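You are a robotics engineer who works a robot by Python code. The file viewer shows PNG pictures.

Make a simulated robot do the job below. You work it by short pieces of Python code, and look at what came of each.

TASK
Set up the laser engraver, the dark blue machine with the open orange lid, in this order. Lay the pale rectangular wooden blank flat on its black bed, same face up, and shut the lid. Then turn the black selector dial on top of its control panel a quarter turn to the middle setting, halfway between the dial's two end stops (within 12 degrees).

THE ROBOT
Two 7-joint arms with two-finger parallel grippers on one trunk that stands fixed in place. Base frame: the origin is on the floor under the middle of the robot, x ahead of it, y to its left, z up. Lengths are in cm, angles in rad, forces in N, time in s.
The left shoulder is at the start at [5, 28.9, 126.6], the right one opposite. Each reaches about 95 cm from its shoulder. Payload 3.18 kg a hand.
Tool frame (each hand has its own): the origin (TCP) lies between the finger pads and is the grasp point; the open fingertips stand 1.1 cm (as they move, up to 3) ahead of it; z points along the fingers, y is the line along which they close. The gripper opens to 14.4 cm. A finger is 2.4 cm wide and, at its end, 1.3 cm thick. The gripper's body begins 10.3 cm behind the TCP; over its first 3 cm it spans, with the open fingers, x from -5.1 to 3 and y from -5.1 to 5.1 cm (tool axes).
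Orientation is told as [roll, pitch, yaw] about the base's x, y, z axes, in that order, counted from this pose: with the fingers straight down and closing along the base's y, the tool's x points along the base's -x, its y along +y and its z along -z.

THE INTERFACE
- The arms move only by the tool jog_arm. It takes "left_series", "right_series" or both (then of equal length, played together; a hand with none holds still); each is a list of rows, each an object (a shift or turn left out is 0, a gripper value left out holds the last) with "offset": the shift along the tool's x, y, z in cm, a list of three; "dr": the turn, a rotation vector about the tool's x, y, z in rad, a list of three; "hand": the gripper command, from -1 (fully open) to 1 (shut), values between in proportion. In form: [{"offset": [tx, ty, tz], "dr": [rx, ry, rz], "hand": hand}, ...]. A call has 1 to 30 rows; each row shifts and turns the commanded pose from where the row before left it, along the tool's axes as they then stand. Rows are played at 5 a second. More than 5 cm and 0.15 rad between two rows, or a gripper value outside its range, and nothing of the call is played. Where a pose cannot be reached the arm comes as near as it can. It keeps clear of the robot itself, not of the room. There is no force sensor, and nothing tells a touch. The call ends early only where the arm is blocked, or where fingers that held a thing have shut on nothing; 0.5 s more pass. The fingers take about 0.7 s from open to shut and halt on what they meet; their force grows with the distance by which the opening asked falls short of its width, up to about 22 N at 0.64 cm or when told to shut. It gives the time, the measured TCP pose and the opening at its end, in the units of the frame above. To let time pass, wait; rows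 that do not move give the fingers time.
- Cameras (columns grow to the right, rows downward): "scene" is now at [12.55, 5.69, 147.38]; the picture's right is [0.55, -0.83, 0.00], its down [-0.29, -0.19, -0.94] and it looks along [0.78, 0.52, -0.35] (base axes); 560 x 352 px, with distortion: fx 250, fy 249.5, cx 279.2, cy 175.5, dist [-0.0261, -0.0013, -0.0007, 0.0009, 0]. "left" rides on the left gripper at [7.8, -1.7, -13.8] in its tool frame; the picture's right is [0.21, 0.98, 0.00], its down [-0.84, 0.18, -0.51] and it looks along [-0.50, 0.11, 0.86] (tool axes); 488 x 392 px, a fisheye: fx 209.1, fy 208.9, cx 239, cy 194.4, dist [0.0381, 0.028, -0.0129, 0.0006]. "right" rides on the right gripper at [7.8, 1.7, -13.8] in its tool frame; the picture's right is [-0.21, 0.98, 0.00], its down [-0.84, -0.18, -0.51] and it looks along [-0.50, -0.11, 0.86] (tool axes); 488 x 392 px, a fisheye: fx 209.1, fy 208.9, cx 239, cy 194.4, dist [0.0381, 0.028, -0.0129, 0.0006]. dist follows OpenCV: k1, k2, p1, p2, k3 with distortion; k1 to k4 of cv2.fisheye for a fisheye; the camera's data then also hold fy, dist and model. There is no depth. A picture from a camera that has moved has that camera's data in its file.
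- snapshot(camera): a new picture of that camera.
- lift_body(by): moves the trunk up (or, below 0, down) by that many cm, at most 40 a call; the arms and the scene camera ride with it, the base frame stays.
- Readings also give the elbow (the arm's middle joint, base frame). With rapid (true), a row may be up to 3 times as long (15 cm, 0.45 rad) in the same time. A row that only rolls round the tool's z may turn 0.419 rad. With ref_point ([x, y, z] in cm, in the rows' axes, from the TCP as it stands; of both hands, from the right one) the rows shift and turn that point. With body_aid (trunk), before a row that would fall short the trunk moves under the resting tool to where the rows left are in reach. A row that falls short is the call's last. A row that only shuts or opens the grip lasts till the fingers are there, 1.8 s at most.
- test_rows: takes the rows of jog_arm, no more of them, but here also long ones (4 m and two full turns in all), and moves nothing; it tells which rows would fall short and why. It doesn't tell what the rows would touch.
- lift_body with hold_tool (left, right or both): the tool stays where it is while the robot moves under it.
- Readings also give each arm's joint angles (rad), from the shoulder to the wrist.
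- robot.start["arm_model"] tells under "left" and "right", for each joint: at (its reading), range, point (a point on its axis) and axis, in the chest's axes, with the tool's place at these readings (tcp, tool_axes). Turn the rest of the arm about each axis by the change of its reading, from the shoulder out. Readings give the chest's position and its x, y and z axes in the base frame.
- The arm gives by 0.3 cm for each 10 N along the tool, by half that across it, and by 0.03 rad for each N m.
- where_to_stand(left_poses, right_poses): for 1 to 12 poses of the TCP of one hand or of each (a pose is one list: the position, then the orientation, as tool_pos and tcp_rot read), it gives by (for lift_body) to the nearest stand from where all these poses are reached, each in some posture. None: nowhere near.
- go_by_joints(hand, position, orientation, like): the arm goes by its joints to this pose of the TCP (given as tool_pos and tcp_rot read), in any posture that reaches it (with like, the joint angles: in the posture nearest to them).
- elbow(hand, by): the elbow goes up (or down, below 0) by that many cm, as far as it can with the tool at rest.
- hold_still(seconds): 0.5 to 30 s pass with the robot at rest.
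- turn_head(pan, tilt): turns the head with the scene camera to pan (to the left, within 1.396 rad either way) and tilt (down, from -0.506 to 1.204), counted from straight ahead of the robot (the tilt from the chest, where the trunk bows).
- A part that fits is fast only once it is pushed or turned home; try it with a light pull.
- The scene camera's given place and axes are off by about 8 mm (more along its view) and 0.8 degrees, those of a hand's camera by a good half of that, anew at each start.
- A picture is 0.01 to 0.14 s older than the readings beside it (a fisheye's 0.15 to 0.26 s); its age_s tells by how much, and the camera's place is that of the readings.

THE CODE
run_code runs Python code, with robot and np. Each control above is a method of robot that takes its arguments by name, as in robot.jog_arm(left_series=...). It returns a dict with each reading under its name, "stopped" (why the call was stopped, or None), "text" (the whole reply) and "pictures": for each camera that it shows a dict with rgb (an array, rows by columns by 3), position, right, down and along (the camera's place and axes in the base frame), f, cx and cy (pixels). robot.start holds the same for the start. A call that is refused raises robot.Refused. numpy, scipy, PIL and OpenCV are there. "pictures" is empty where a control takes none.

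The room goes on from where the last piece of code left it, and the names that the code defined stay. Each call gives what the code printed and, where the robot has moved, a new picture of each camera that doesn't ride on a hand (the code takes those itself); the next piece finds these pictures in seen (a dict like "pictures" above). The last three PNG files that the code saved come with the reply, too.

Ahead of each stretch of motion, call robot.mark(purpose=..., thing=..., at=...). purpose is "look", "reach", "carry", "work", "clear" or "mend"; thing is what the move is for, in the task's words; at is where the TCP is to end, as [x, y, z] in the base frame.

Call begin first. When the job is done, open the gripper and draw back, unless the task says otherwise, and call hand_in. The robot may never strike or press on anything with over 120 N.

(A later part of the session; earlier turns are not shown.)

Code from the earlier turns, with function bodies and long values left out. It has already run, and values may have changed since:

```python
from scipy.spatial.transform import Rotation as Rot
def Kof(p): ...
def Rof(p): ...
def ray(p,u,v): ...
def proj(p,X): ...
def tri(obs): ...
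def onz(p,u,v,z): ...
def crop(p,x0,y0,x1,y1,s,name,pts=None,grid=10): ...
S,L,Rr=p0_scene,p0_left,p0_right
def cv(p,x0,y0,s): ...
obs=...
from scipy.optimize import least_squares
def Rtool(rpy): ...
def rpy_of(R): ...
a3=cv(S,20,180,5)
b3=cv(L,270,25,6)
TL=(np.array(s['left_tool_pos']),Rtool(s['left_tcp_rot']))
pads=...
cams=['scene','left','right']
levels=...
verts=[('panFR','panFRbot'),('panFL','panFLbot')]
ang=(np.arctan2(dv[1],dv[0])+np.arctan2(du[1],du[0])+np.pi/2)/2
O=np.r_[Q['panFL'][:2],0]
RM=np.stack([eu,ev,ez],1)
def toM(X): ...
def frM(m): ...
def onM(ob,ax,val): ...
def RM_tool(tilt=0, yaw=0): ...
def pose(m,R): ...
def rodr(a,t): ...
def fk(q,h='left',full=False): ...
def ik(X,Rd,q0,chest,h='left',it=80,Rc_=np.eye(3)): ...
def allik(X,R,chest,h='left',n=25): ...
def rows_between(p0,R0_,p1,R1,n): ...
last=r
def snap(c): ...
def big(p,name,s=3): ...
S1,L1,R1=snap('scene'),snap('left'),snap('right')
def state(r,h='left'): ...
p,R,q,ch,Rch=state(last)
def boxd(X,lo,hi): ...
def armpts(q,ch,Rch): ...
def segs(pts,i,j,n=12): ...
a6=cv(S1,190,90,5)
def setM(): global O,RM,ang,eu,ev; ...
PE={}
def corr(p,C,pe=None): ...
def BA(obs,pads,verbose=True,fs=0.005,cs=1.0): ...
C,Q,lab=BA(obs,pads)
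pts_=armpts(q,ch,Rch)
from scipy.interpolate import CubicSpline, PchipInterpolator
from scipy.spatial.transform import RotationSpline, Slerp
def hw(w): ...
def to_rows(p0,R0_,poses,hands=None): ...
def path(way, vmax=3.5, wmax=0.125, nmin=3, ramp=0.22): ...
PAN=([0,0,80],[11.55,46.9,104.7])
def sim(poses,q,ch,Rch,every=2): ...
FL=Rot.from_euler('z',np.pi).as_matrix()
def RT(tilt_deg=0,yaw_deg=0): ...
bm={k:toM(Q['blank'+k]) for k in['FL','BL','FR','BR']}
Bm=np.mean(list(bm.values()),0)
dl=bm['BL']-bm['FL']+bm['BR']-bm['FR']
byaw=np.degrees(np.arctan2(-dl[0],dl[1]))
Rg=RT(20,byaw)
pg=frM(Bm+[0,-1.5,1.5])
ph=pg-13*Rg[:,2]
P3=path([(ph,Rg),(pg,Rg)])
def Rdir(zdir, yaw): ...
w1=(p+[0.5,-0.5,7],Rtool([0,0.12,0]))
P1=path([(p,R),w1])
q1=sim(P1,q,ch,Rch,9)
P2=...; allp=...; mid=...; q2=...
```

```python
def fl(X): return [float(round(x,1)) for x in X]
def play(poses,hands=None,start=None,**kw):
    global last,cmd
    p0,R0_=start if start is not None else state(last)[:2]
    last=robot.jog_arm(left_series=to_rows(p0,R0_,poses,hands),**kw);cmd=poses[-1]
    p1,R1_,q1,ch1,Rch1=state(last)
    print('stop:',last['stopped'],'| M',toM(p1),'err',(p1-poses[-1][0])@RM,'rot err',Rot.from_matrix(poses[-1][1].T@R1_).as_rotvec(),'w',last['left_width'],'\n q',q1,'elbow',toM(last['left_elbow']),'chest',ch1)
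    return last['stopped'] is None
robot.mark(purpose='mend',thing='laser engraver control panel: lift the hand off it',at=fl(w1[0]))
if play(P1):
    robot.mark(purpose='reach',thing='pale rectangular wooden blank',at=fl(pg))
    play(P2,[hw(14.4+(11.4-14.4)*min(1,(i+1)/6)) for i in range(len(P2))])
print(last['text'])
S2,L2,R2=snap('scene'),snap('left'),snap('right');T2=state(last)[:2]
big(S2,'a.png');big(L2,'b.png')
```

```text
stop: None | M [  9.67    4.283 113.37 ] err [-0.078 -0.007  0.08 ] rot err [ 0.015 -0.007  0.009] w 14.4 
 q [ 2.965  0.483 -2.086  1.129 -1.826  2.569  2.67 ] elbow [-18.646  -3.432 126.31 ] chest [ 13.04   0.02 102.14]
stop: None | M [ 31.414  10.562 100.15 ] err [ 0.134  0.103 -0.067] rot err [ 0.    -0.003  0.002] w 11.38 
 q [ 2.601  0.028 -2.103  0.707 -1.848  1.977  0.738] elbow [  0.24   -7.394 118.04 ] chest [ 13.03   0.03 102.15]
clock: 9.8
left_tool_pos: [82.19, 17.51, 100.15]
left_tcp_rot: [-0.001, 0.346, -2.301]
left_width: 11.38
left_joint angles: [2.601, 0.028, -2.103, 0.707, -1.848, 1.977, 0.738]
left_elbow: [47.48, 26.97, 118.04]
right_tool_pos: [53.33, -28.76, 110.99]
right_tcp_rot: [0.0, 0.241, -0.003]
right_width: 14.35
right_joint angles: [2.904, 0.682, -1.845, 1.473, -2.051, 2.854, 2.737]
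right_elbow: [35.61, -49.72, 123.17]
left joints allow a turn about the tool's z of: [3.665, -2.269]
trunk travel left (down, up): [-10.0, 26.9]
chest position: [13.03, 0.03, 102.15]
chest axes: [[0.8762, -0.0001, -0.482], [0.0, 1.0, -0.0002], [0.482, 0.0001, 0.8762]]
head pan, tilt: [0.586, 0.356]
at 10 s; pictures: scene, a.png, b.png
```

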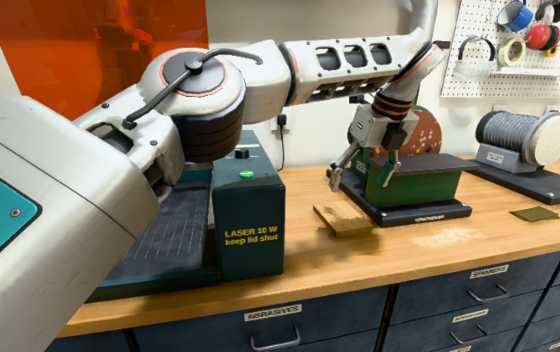

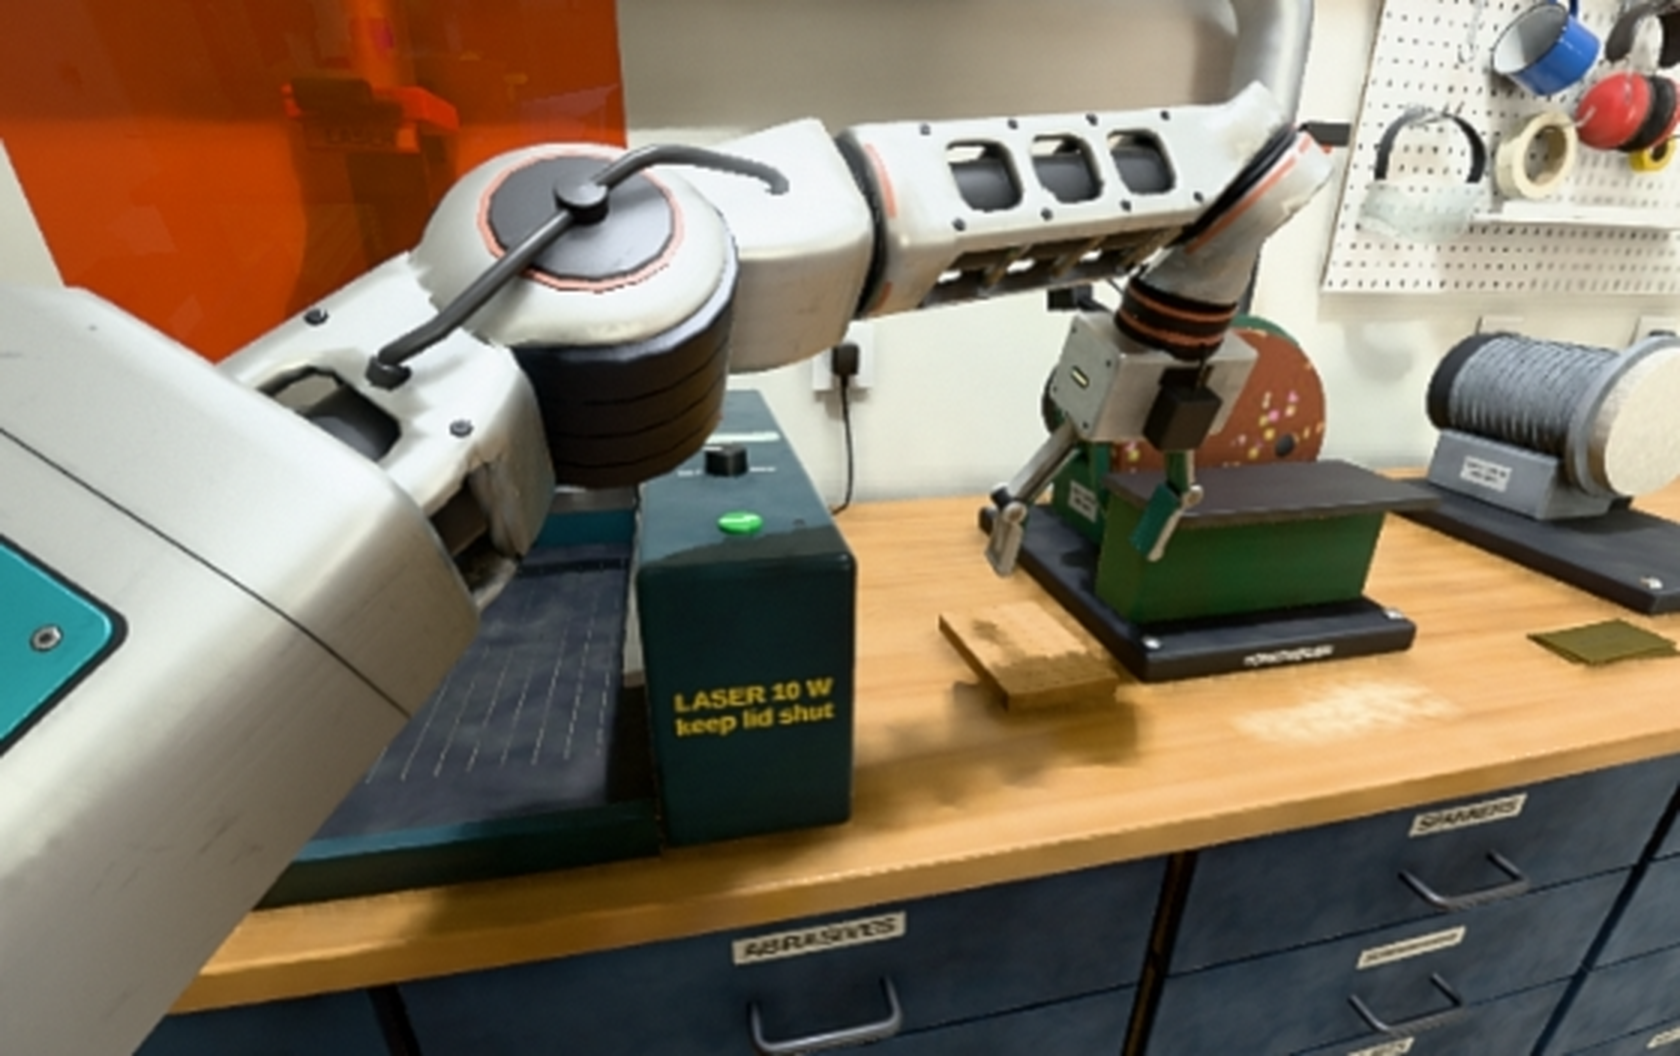

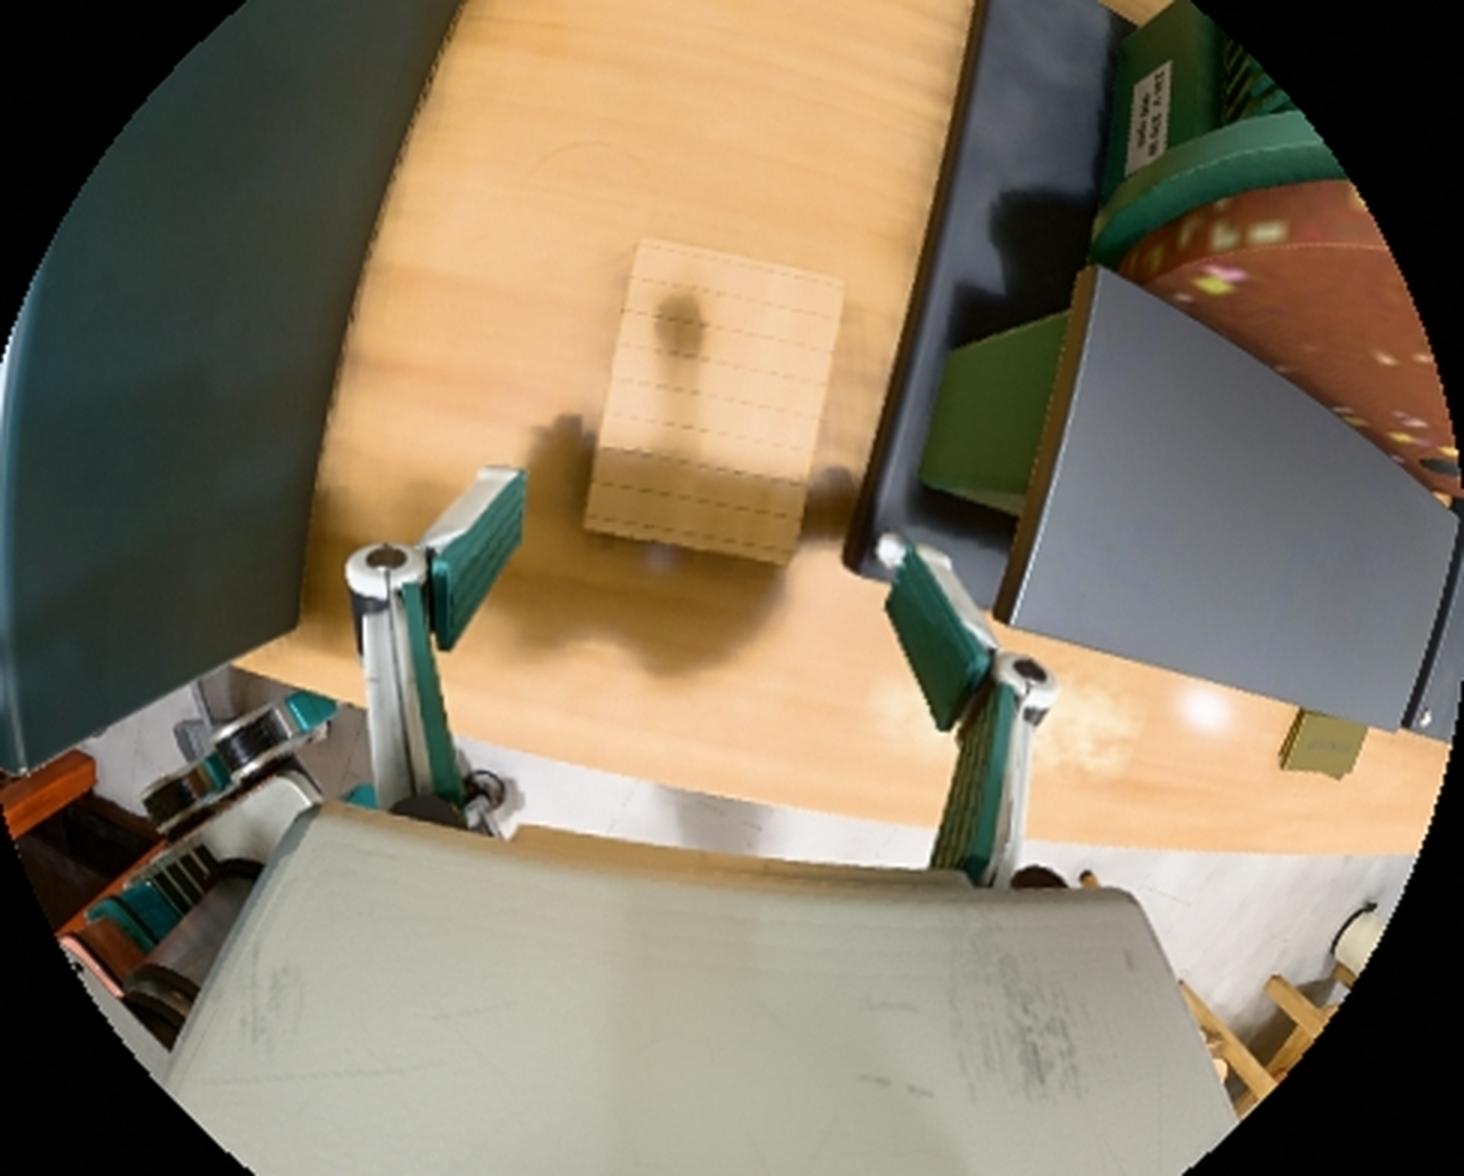

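```python
pts=[Q[k] for k in['panFR','panFRbot','blankFL','blankBL','blankFR','blankBR','screw1','screw4','sandtabFL','sandtabFR','sp1','sp2']]
crop(corr(L2,C),150,60,350,220,7,'a.png',pts)
p,R,q,ch,Rch=state(last)
pts_=armpts(q,ch,Rch);ax=Rch@fk(q,'left',True)[3][3]
def circ(c,ax,r,n=24):
    e1=np.cross(ax,[0,0,1.]) if abs(ax[2])<.9 else np.cross(ax,[1.,0,0]);e1/=np.linalg.norm(e1);e2=np.cross(ax,e1);t=np.linspace(0,2*np.pi,n,endpoint=False)
    return c+r*(np.outer(np.cos(t),e1)+np.outer(np.sin(t),e2))
el=np.r_[circ(pts_[3]-4*ax,ax,4.5),circ(pts_[3]+5*ax,ax,4.5),[pts_[3]+k*ax for k in(-6,-4,0)]]
crop(corr(S2,C),100,20,420,250,4,'b.png',el)
big(R2,'c.png',2)
```

```text
at 10 s; pictures: a.png, b.png, c.png
```

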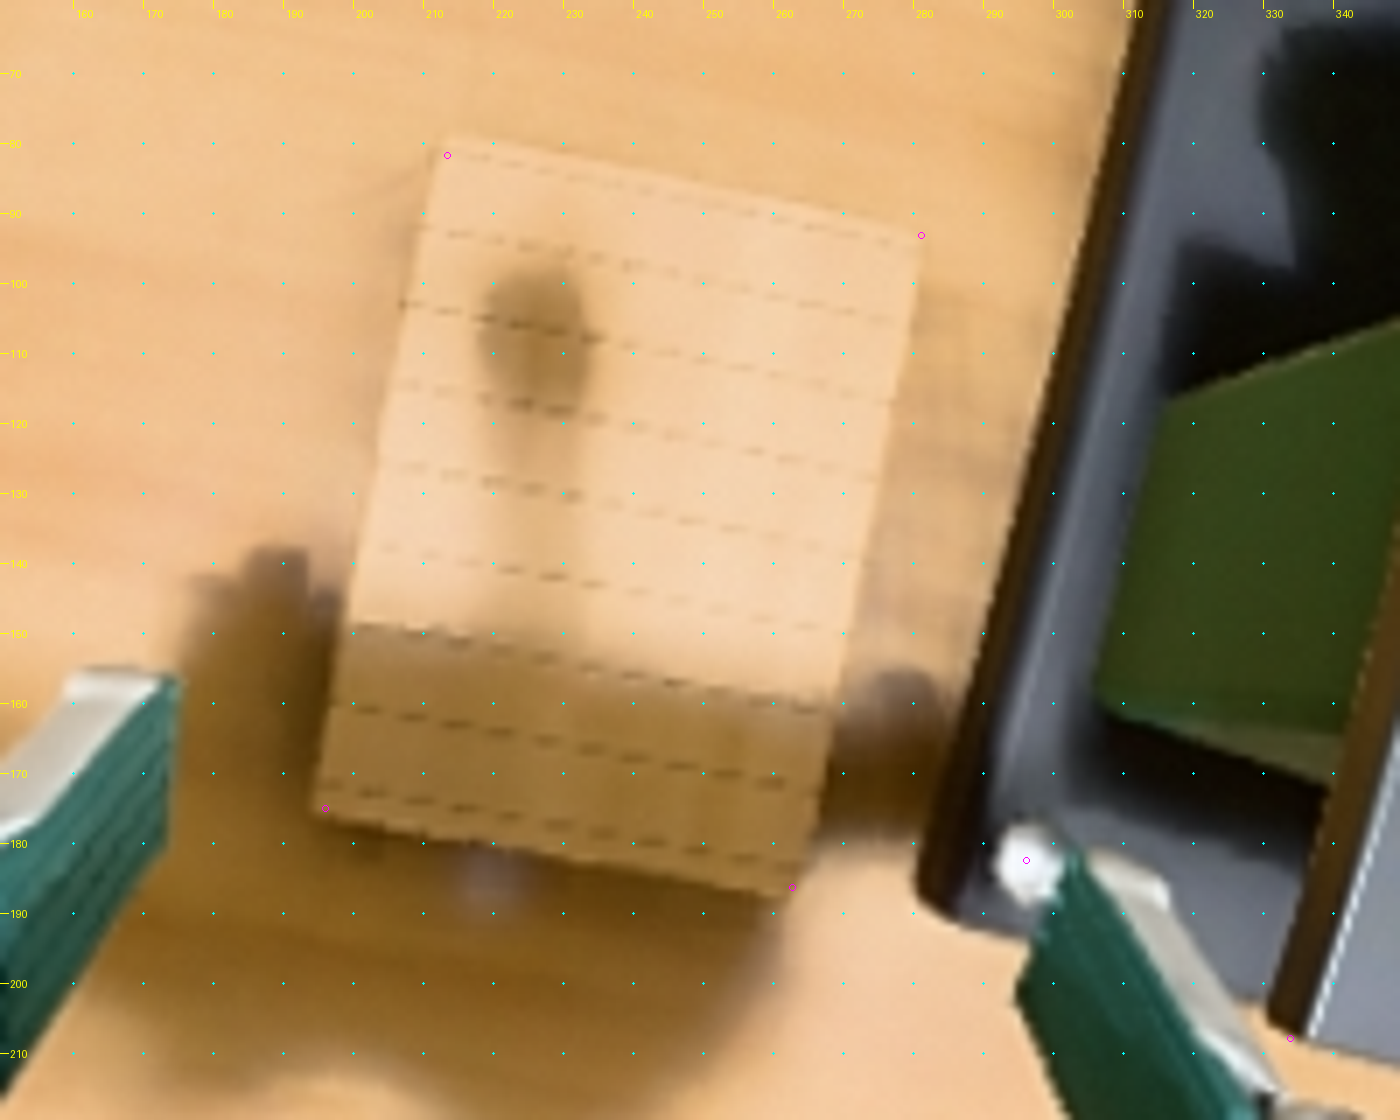

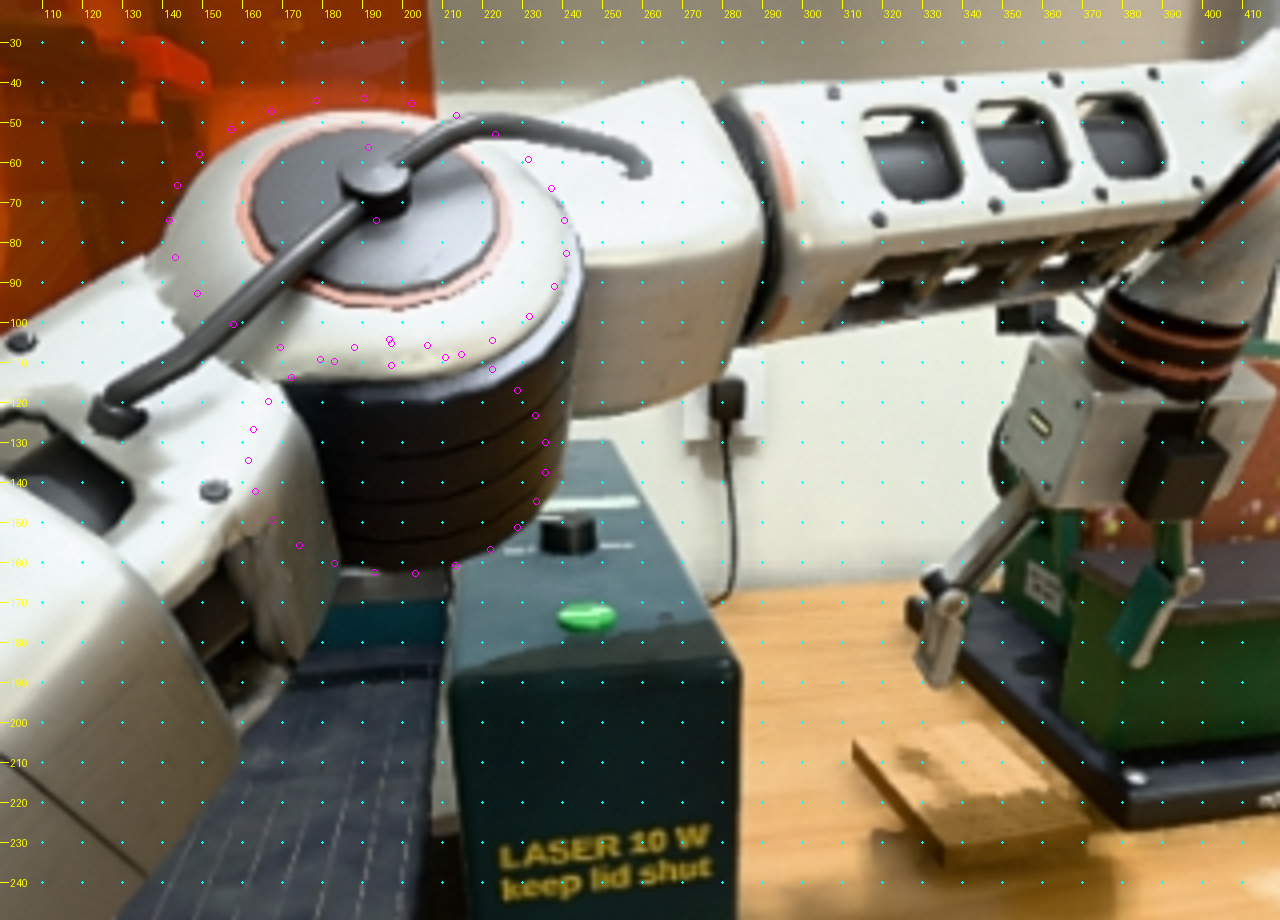

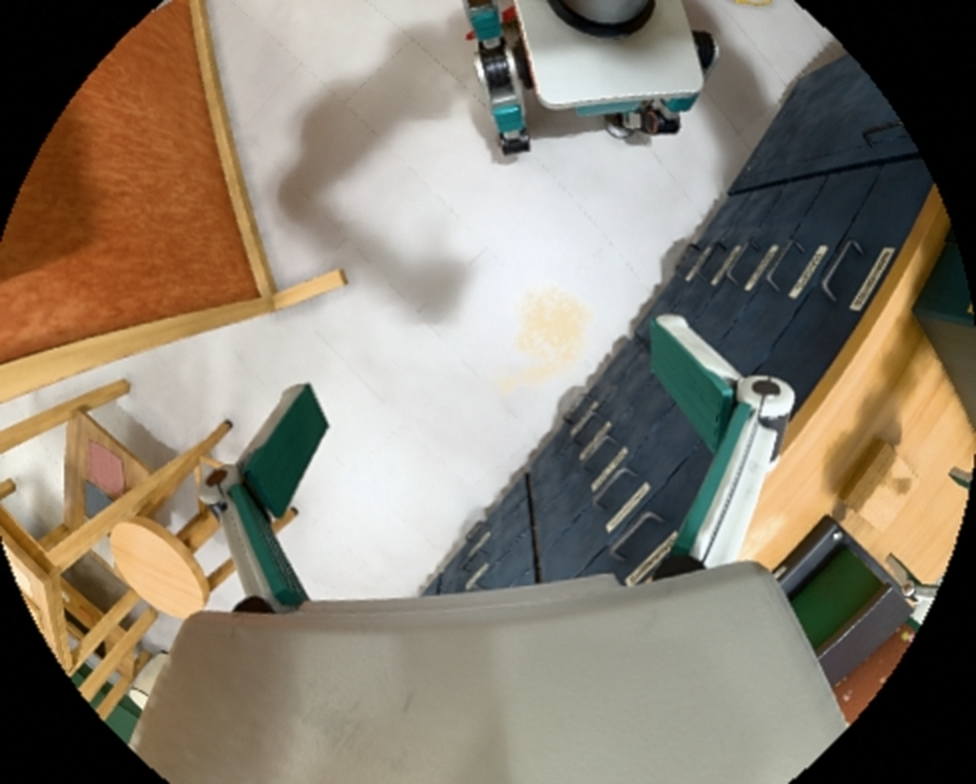

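```python
b7=cv(L2,150,60,7);bF2=cv(L2,0,0,3)
for k,v in {'blankBL':[b7(440,135)],'blankBR':[b7(922,236)],'blankFL':[b7(312,813)],'blankFR':[b7(788,899)],'screw1':[b7(1028,862)],'sandtabFL':[b7(1305,1037)],'panFRbot':[bF2(298,628)],'screw4':[bF2(1426,718)]}.items(): obs[k]=obs[k]+v
C,Q,lab=BA(obs,pads);setM();print(np.degrees(ang),O)
for k in ['blankFL','blankBL','blankFR','blankBR','screw1','panFRbot','panFR','led','dialtop','sandtabFL','screw4']: print(k,Q[k],toM(Q[k]),lab[k])
def tipz(ob,T,sy,w):
    pic,u,v=ob;o,d=ray(corr(pic,C,np.zeros(6)),u,v);o=T[1].T@(o-T[0]);d=T[1].T@d;return o+d*(sy*w/2-o[1])/d[1]
def tipfit(obs4,T):
    def f(x):
        r=[]
        for (pic,u,v),(sx,sy) in zip(obs4,[(1,-1),(-1,-1),(1,1),(-1,1)]):
            r+=list(proj(corr(pic,C,np.zeros(6)),T[0]+T[1]@[sx*1.15,sy*x[0]/2,x[1]])[0]-[u,v])
        return r
    sol=least_squares(f,[10,1.5]);return sol.x,sol.fun
print(tipfit([pd[0] for pd in pads[:4]],TL))
print(tipfit([b7(180,680),b7(168,850),b7(1072,847),b7(1015,995)],T2))
print('thick',onM(a6(730,712),1,toM(Q['blankFL'])[1]),onM(a6(729,736),1,toM(Q['blankFL'])[1]))
print('sander base edge',onM(b7(915,895),2,85.3),onM(b7(1040,400),2,85.3))
def armcloud(q,ch,Rch):
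    T,R,pts,axs=fk(q,'left',True);pts=ch+pts@Rch.T;axs=axs@Rch.T
    out=[circ(pts[3]+k*axs[3],axs[3],4.6) for k in(-5,-2.5,0,2.5,5.2)]
    for (A,B,e1,hw_) in [(pts[2],pts[3]-4*(pts[3]-pts[2])/25,axs[3],5.2),(pts[3],pts[4],axs[3],4.3)]:
        d=(B-A)/np.linalg.norm(B-A);e2=np.cross(d,e1)
        for t in np.linspace(0,1,10): out.append([A+t*(B-A)+hw_*(i*e1+j*e2)*(0.92 if i*j else 1) for i in(-1,0,1) for j in(-1,0,1)])
    for t in np.linspace(0,1,12): out.append(circ(pts[4]+t*(pts[5]-pts[4]),axs[4],4.6,12))
    return np.concatenate(out)
bm={k:toM(Q['blank'+k]) for k in['FL','BL','FR','BR']};Bm=np.mean(list(bm.values()),0)
dl=bm['BL']-bm['FL']+bm['BR']-bm['FR'];byaw=np.degrees(np.arctan2(-dl[0],dl[1]));print(Bm,byaw)
for t,dv_ in [(20,-1.5),(15,-1.5),(15,-2.5),(25,-1.5)]:
    Rg=RT(t,byaw);pg=frM(Bm+[0,dv_,1.5]);qq=q
    for pp_,RR in path([(p,R),(pg,Rg)]): qq,e=ik(pp_,RR,qq,ch,Rc_=Rch)
    cl=armcloud(qq,ch,Rch);d=boxd(cl,[0,0,80],[11.55,46.9,104.2]);print(t,dv_,qq,toM(armpts(qq,ch,Rch)[3]),d.min(),toM(cl[d.argmin()]),'green',np.linalg.norm(cl-Q['green'],axis=1).min())
```

```text
scene [ 0.961  0.076 -0.277] [-1.236  0.892 -0.105] [-0.004 -0.13  -0.873]
left [ 0.325  0.003 -0.364] [-0.363 -0.318  0.436] [-0.005 -0.248  0.47 ]
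right [ 0.04  -0.291 -0.344] [-0.417 -0.075 -0.295] [-0.002  0.656 -0.754]
[0.    0.072 0.047] [0.8, 0.9, 0.2, 0.4, 0.2, 0.7, 0.4, 1.2, 1.1, 0.4, 0.4] 62.81247286155225
44.86115459183225 [52.537 32.296  0.   ]
blankFL [77.598 19.978 86.861] [26.409  9.074 86.861] [0.1, 0.2, 0.6, 0.3, 0.2, 0.2, 0.3]
blankBL [86.826 30.352 86.87 ] [25.565 22.933 86.87 ] [0.2, 0.9, 0.3, 0.4, 0.6, 0.3]
blankFR [84.908 13.463 86.922] [36.183  9.66  86.922] [0.5, 0.3, 0.5, 0.2, 0.5]
blankBR [94.257 23.875 86.947] [35.398 23.631 86.947] [0.4, 0.5, 0.2, 0.3, 0.3]
screw1 [89.337 11.909 88.512] [40.409 11.704 88.512] [0.4, 0.2, 0.4, 0.1, 0.5]
panFRbot [60.562 24.161 85.747] [11.427 -0.051 85.747] [0.5, 0.3, 0.6, 0.1]
panFR [ 60.665  24.192 104.212] [ 11.477   0.044 104.212] [0.1, 0.2, 0.4]
led [ 62.694  29.377 104.488] [  9.233   5.14  104.488] [0.3, 0.6, 0.5, 0.3, 0.4]
dialtop [ 68.113  39.653 106.012] [  5.772  16.23  106.012] [0.2, 0.1, 0.3]
sandtabFL [ 88.732  11.679 100.236] [ 40.146  11.112 100.236] [0.4, 0.6, 0.3, 0.1, 0.2]
screw4 [130.283 -29.561  88.786] [98.686 11.474 88.786] [0.2, 0.3, 0.5, 0.5]
(array([14.508,  1.175]), array([-0.282,  0.478, -0.46 ,  0.395, -0.418, -0.342, -0.079, -0.584]))
(array([11.042,  1.621]), array([-0.707, -0.263, -0.555, -0.217, -0.633, -0.095, -0.938,  0.482]))
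thick [26.365  9.074 86.817] [26.45   9.074 85.445]
sander base edge [39.292 10.206 85.3  ] [39.167 21.465 85.3  ]
[30.888 16.325 86.9  ] 3.3506672239899844
20 -1.5 [ 2.431  0.122 -2.081  0.811 -1.887  1.754  0.908] [ -0.95   -3.362 112.49 ] 2.965537635608494 [  2.563  -1.277 106.876] green 5.420198476587611
15 -1.5 [ 2.405  0.104 -2.064  0.697 -1.834  1.804  0.793] [ -0.265  -3.638 111.656] 2.454743551167181 [  3.273  -1.64  106.026] green 4.893172937147003
15 -2.5 [ 2.418  0.117 -2.058  0.754 -1.837  1.799  0.836] [ -0.711  -3.419 112.12 ] 2.7331631140512744 [  2.864  -1.494 106.489] green 5.190334341492919
25 -1.5 [ 2.452  0.128 -2.104  0.903 -1.943  1.718  1.01 ] [ -1.31   -3.347 113.17 ] 3.527998865623461 [  1.702  -2.09  107.042] green 5.885781937532247
at 10 s; pictures: none, as the robot has not moved
```

```python
Rg=RT(16,byaw);bdir=dl/np.linalg.norm(dl);gm=Bm-1.6*bdir;gm[2]=87.98;pg=frM(gm)
robot.mark(purpose='reach',thing='pale rectangular wooden blank',at=fl(pg))
P3=path([(p,R),(pg-3.5*Rg[:,2],Rg),(pg,Rg)],vmax=2.2)
play(P3)
S3,L3=snap('scene'),snap('left');T3=state(last)[:2]
crop(corr(S3,C),130,80,420,260,5,'a.png',pts,grid=20);crop(corr(L3,C),110,40,380,290,4,'b.png',pts,grid=20)
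```

```text
stop: None | M [30.829 14.582 88.34 ] err [-0.153 -0.145  0.36 ] rot err [-0.001  0.009 -0.002] w 11.48 
 q [ 2.416  0.126 -2.063  0.766 -1.854  1.782  0.852] elbow [ -0.856  -3.123 111.95 ] chest [ 12.93  -0.09 102.17]
at 12 s; pictures: scene, a.png, b.png
```

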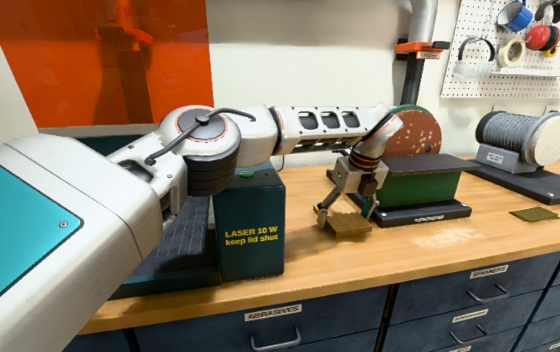

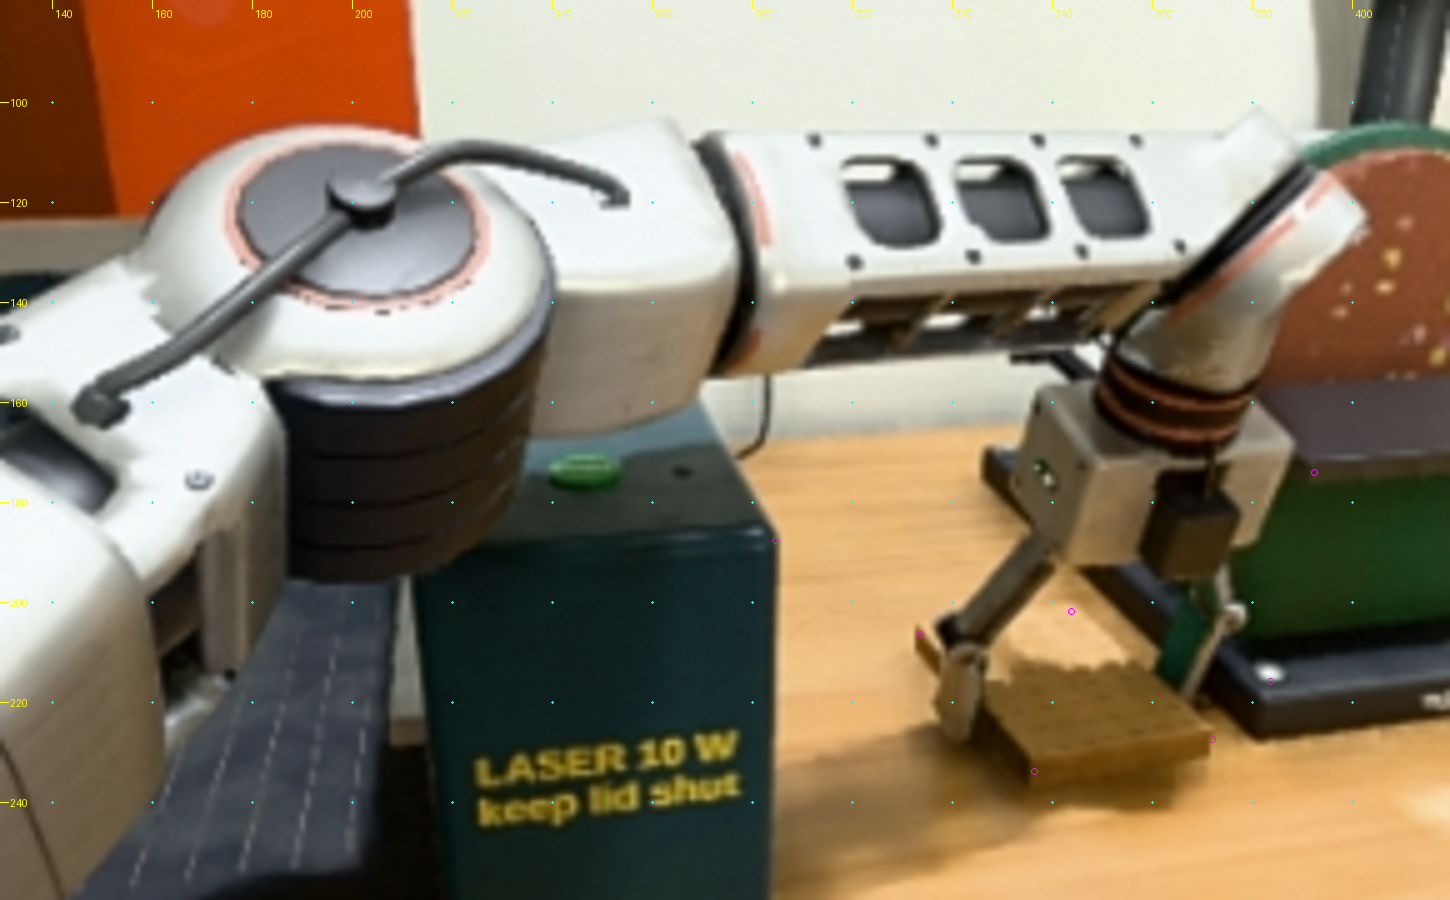

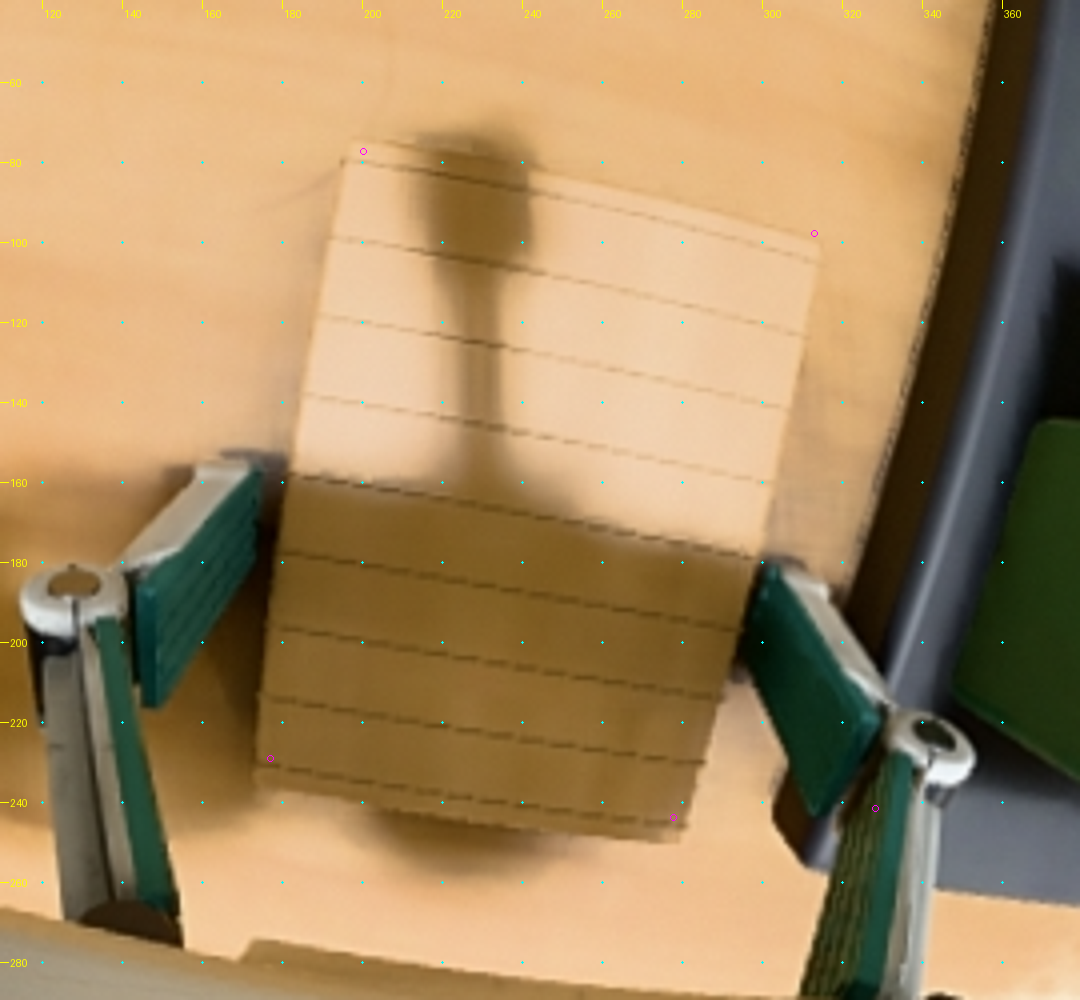

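```python
b8=cv(L3,110,40,4)
for k,v in {'blankBL':[b8(348,137)],'blankBR':[b8(821,243)],'blankFL':[b8(252,783)],'blankFR':[b8(680,843)]}.items(): obs[k]=obs[k]+v
for k in ['blankFL','blankBL','blankFR','blankBR']:
    X,e=tri([(corr(o[0],C,np.zeros(6)),)+o[1:] for o in obs[k][-2:]]);print(k,toM(X),e)
C,Q,lab=BA(obs,pads,fs=0.002,cs=0.5);setM();print(np.degrees(ang),O)
for k in Q: print(k,Q[k],toM(Q[k]),lab[k])
for n_,pp_ in dict(S=S,L=L,R=Rr,S1=S1,L1=L1,R1=R1,L2=L2,L3=L3).items(): print(n_,PE[id(pp_)][:3],np.degrees(PE[id(pp_)][3:]))
```

```text
blankFL [26.428  9.181 87.909] [0.02, 0.02]
blankBL [25.67  22.563 88.348] [0.01, 0.01]
blankFR [36.099  9.752 87.722] [0.1, 0.1]
blankBR [35.249 23.341 87.77 ] [0.02, 0.02]
scene [ 0.929  0.031 -0.343] [-1.289  0.979 -0.098] [-0.001 -0.065 -0.346]
left [ 0.301 -0.029 -0.358] [-0.333 -0.25   0.494] [-0.003 -0.058  0.087]
right [-0.003 -0.292 -0.379] [-0.566 -0.075 -0.248] [-0.     0.136 -0.264]
[-0.001  0.065  0.05 ] [0.9, 1.0, 0.2, 0.6, 0.4, 0.9, 0.4, 1.3, 0.9, 0.6, 0.4] 74.72440958107745
44.79049204665591 [52.576 32.255  0.   ]
green [ 60.21   31.787 105.015] [  5.711   5.088 105.015] [0.1, 0.2, 0.2, 0.1, 0.1]
red [ 80.17   51.533 105.221] [  5.759  33.165 105.221] [0.3, 0.2, 0.1]
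dialtop [ 68.091  39.565 106.192] [  5.743  16.161 106.192] [0.2, 0.1, 0.3]
panFR [ 60.676  24.17  104.369] [ 11.445   0.053 104.369] [0.1, 0.1, 0.4]
panFL [ 52.576  32.255 104.301] [  0.      0.    104.301] [0.2, 0.2, 0.1]
panBR [ 93.724  56.911 104.328] [ 11.492  46.573 104.328] [0.4, 0.2, 0.1]
panBL [ 85.567  64.9   104.385] [  0.076  46.413 104.385] [0.3, 0.5, 0.9]
panFRbot [60.59  24.131 85.953] [11.412 -0.036 85.953] [0.5, 0.3, 0.6, 0.0]
panFLbot [52.592 32.288 85.985] [-0.012  0.035 85.985] [0.4, 0.5, 0.6]
blankFL [77.503 19.965 87.178] [26.284  9.032 87.178] [0.1, 0.2, 0.6, 0.4, 0.3, 0.3, 0.5, 0.4]
blankBL [86.71  30.321 87.176] [25.421 22.862 87.176] [0.3, 0.9, 0.3, 0.6, 0.2, 0.3, 0.4]
blankFR [84.921 13.445 87.177] [36.137  9.703 87.177] [0.5, 0.5, 0.7, 0.7, 0.4, 0.8]
blankBR [94.053 23.783 87.281] [35.235 23.467 87.281] [0.4, 0.6, 0.3, 0.2, 0.2, 0.2]
screw1 [89.232 11.933 88.764] [40.247 11.697 88.764] [0.4, 0.2, 0.4, 0.2, 0.5]
screw2 [113.256  35.487  88.778] [40.457 45.34  88.778] [0.3, 0.4, 0.1]
screw3 [107.055  -5.898  88.733] [65.458 11.783 88.733] [0.3, 0.3, 0.1, 0.5, 1.1]
screw4 [129.92  -29.367  89.049] [98.223 11.477 89.049] [0.3, 0.3, 0.4, 0.3]
screw5 [153.554  -6.032  89.05 ] [98.313 44.689 89.05 ] [0.3, 0.4]
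screw6 [147.393 -47.425  89.04 ] [123.348  11.155  89.04 ] [0.3, 0.4]
sandtabFR [106.656  -6.458 100.412] [ 65.575  11.106 100.412] [0.2, 0.3, 0.3]
sandtabFL [ 88.645  11.713 100.416] [ 39.99   11.126 100.416] [0.4, 0.6, 0.3, 0.1, 0.1]
plug1 [110.413  56.123 105.854] [ 23.809  57.862 105.854] [0.2, 0.3, 0.1]
plug2 [ 40.186 127.302  94.715] [-76.182  58.17   94.715] [0.0, 0.0]
sp1 [116.122 -17.92   85.916] [80.378  9.749 85.916] [0.2, 0.3, 0.4]
sp2 [124.78  -26.322  86.067] [92.441  9.974 86.067] [0.2, 0.3, 0.6]
hingeL [ 48.761  96.863 108.206] [-48.539  42.81  108.206] [0.3, 0.3]
hingeR [ 82.585  62.644 108.248] [ -0.424  42.707 108.248] [0.4, 0.2, 0.4, 0.2, 0.3]
wallFLo [ 17.224  67.59  104.299] [-49.983  -0.195 104.299] [0.1, 0.3]
railF [21.411 68.086 96.863] [-47.384   3.127  96.863] [0.3, 0.9, 0.3]
hTL [ 53.038  75.427 150.587] [-30.313  30.743 150.587] [0.2, 0.1]
hTR [ 61.649  67.115 150.525] [-18.347  30.999 150.525] [0.3, 0.2]
hBL [ 53.293  75.765 147.714] [-30.373  31.163 147.714] [0.1, 0.1]
hBR [ 61.934  67.412 147.703] [-18.357  31.41  147.703] [0.1, 0.1]
lipR [ 66.468  46.88  145.208] [ -0.591  20.162 145.208] [0.4, 0.3]
st1 [  81.884 -138.505   -0.623] [141.834 -99.503  -0.623] [0.2, 0.5, 0.4, 0.5]
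st2 [  94.705 -110.896   -0.026] [131.273 -70.954  -0.026] [0.5, 0.1, 0.6]
tleg [ 42.009 -75.208   1.229] [ 68.821 -83.208   1.229] [0.1, 0.8, 0.2, 0.6]
led [ 62.691  29.332 104.651] [  9.201   5.12  104.651] [0.3, 0.6, 0.4, 0.3, 0.4]
S [-0.023 -0.041 -0.039] [ 0.003  0.017 -0.013]
L [-0.011  0.008  0.038] [0.092 0.196 0.033]
R [-0.052 -0.039  0.091] [ 0.126 -0.131  0.095]
S1 [0.052 0.042 0.034] [-0.037  0.013  0.009]
L1 [ 0.086 -0.045 -0.442] [-0.145 -0.169  0.079]
R1 [ 0.056  0.054 -0.259] [-0.267  0.118 -0.107]
L2 [0.016 0.042 0.019] [-0.006 -0.02  -0.075]
L3 [-0.003 -0.074  0.232] [0.03  0.001 0.038]
at 12 s; pictures: none, as the robot has not moved
```

```python
c0=cmd
up=(c0[0]+[0,0,0.52],c0[1])
play([up,up],[hw(10.6),1],start=c0)
L4=snap('left');S4=snap('scene');T4=state(last)[:2]
crop(L4,110,40,380,290,4,'b.png',grid=20);crop(S4,290,160,400,250,8,'a.png',grid=20)
p,R,q,ch,Rch=state(last)
# bed height
print('bed/left wall',onM(a3(330,700),0,-48.5),onM(a3(480,420),0,-48.5),onM(b3(560,420),0,-48.5),onM(b3(650,660),0,-48.5))
print('sill',onM(a3(1250,665),1,0),onM(a3(700,757),1,0))
crop(S1,0,150,240,330,6,'c.png')
```

```text
stop: None | M [30.641 14.848 88.62 ] err [-0.267  0.08   0.12 ] rot err [ 0.002  0.001 -0.004] w 10.0 
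 q [ 2.419  0.119 -2.065  0.744 -1.847  1.796  0.829] elbow [ -0.978  -3.391 111.94 ] chest [ 12.96  -0.06 102.12]
bed/left wall [-48.5     7.19   88.136] [-48.5    28.714  88.428] [-48.5    13.452  87.326] [-48.5    32.066  88.847]
sill [-0.52   0.    88.477] [-28.399   0.     88.54 ]
at 13 s; pictures: scene, b.png, a.png, c.png
```

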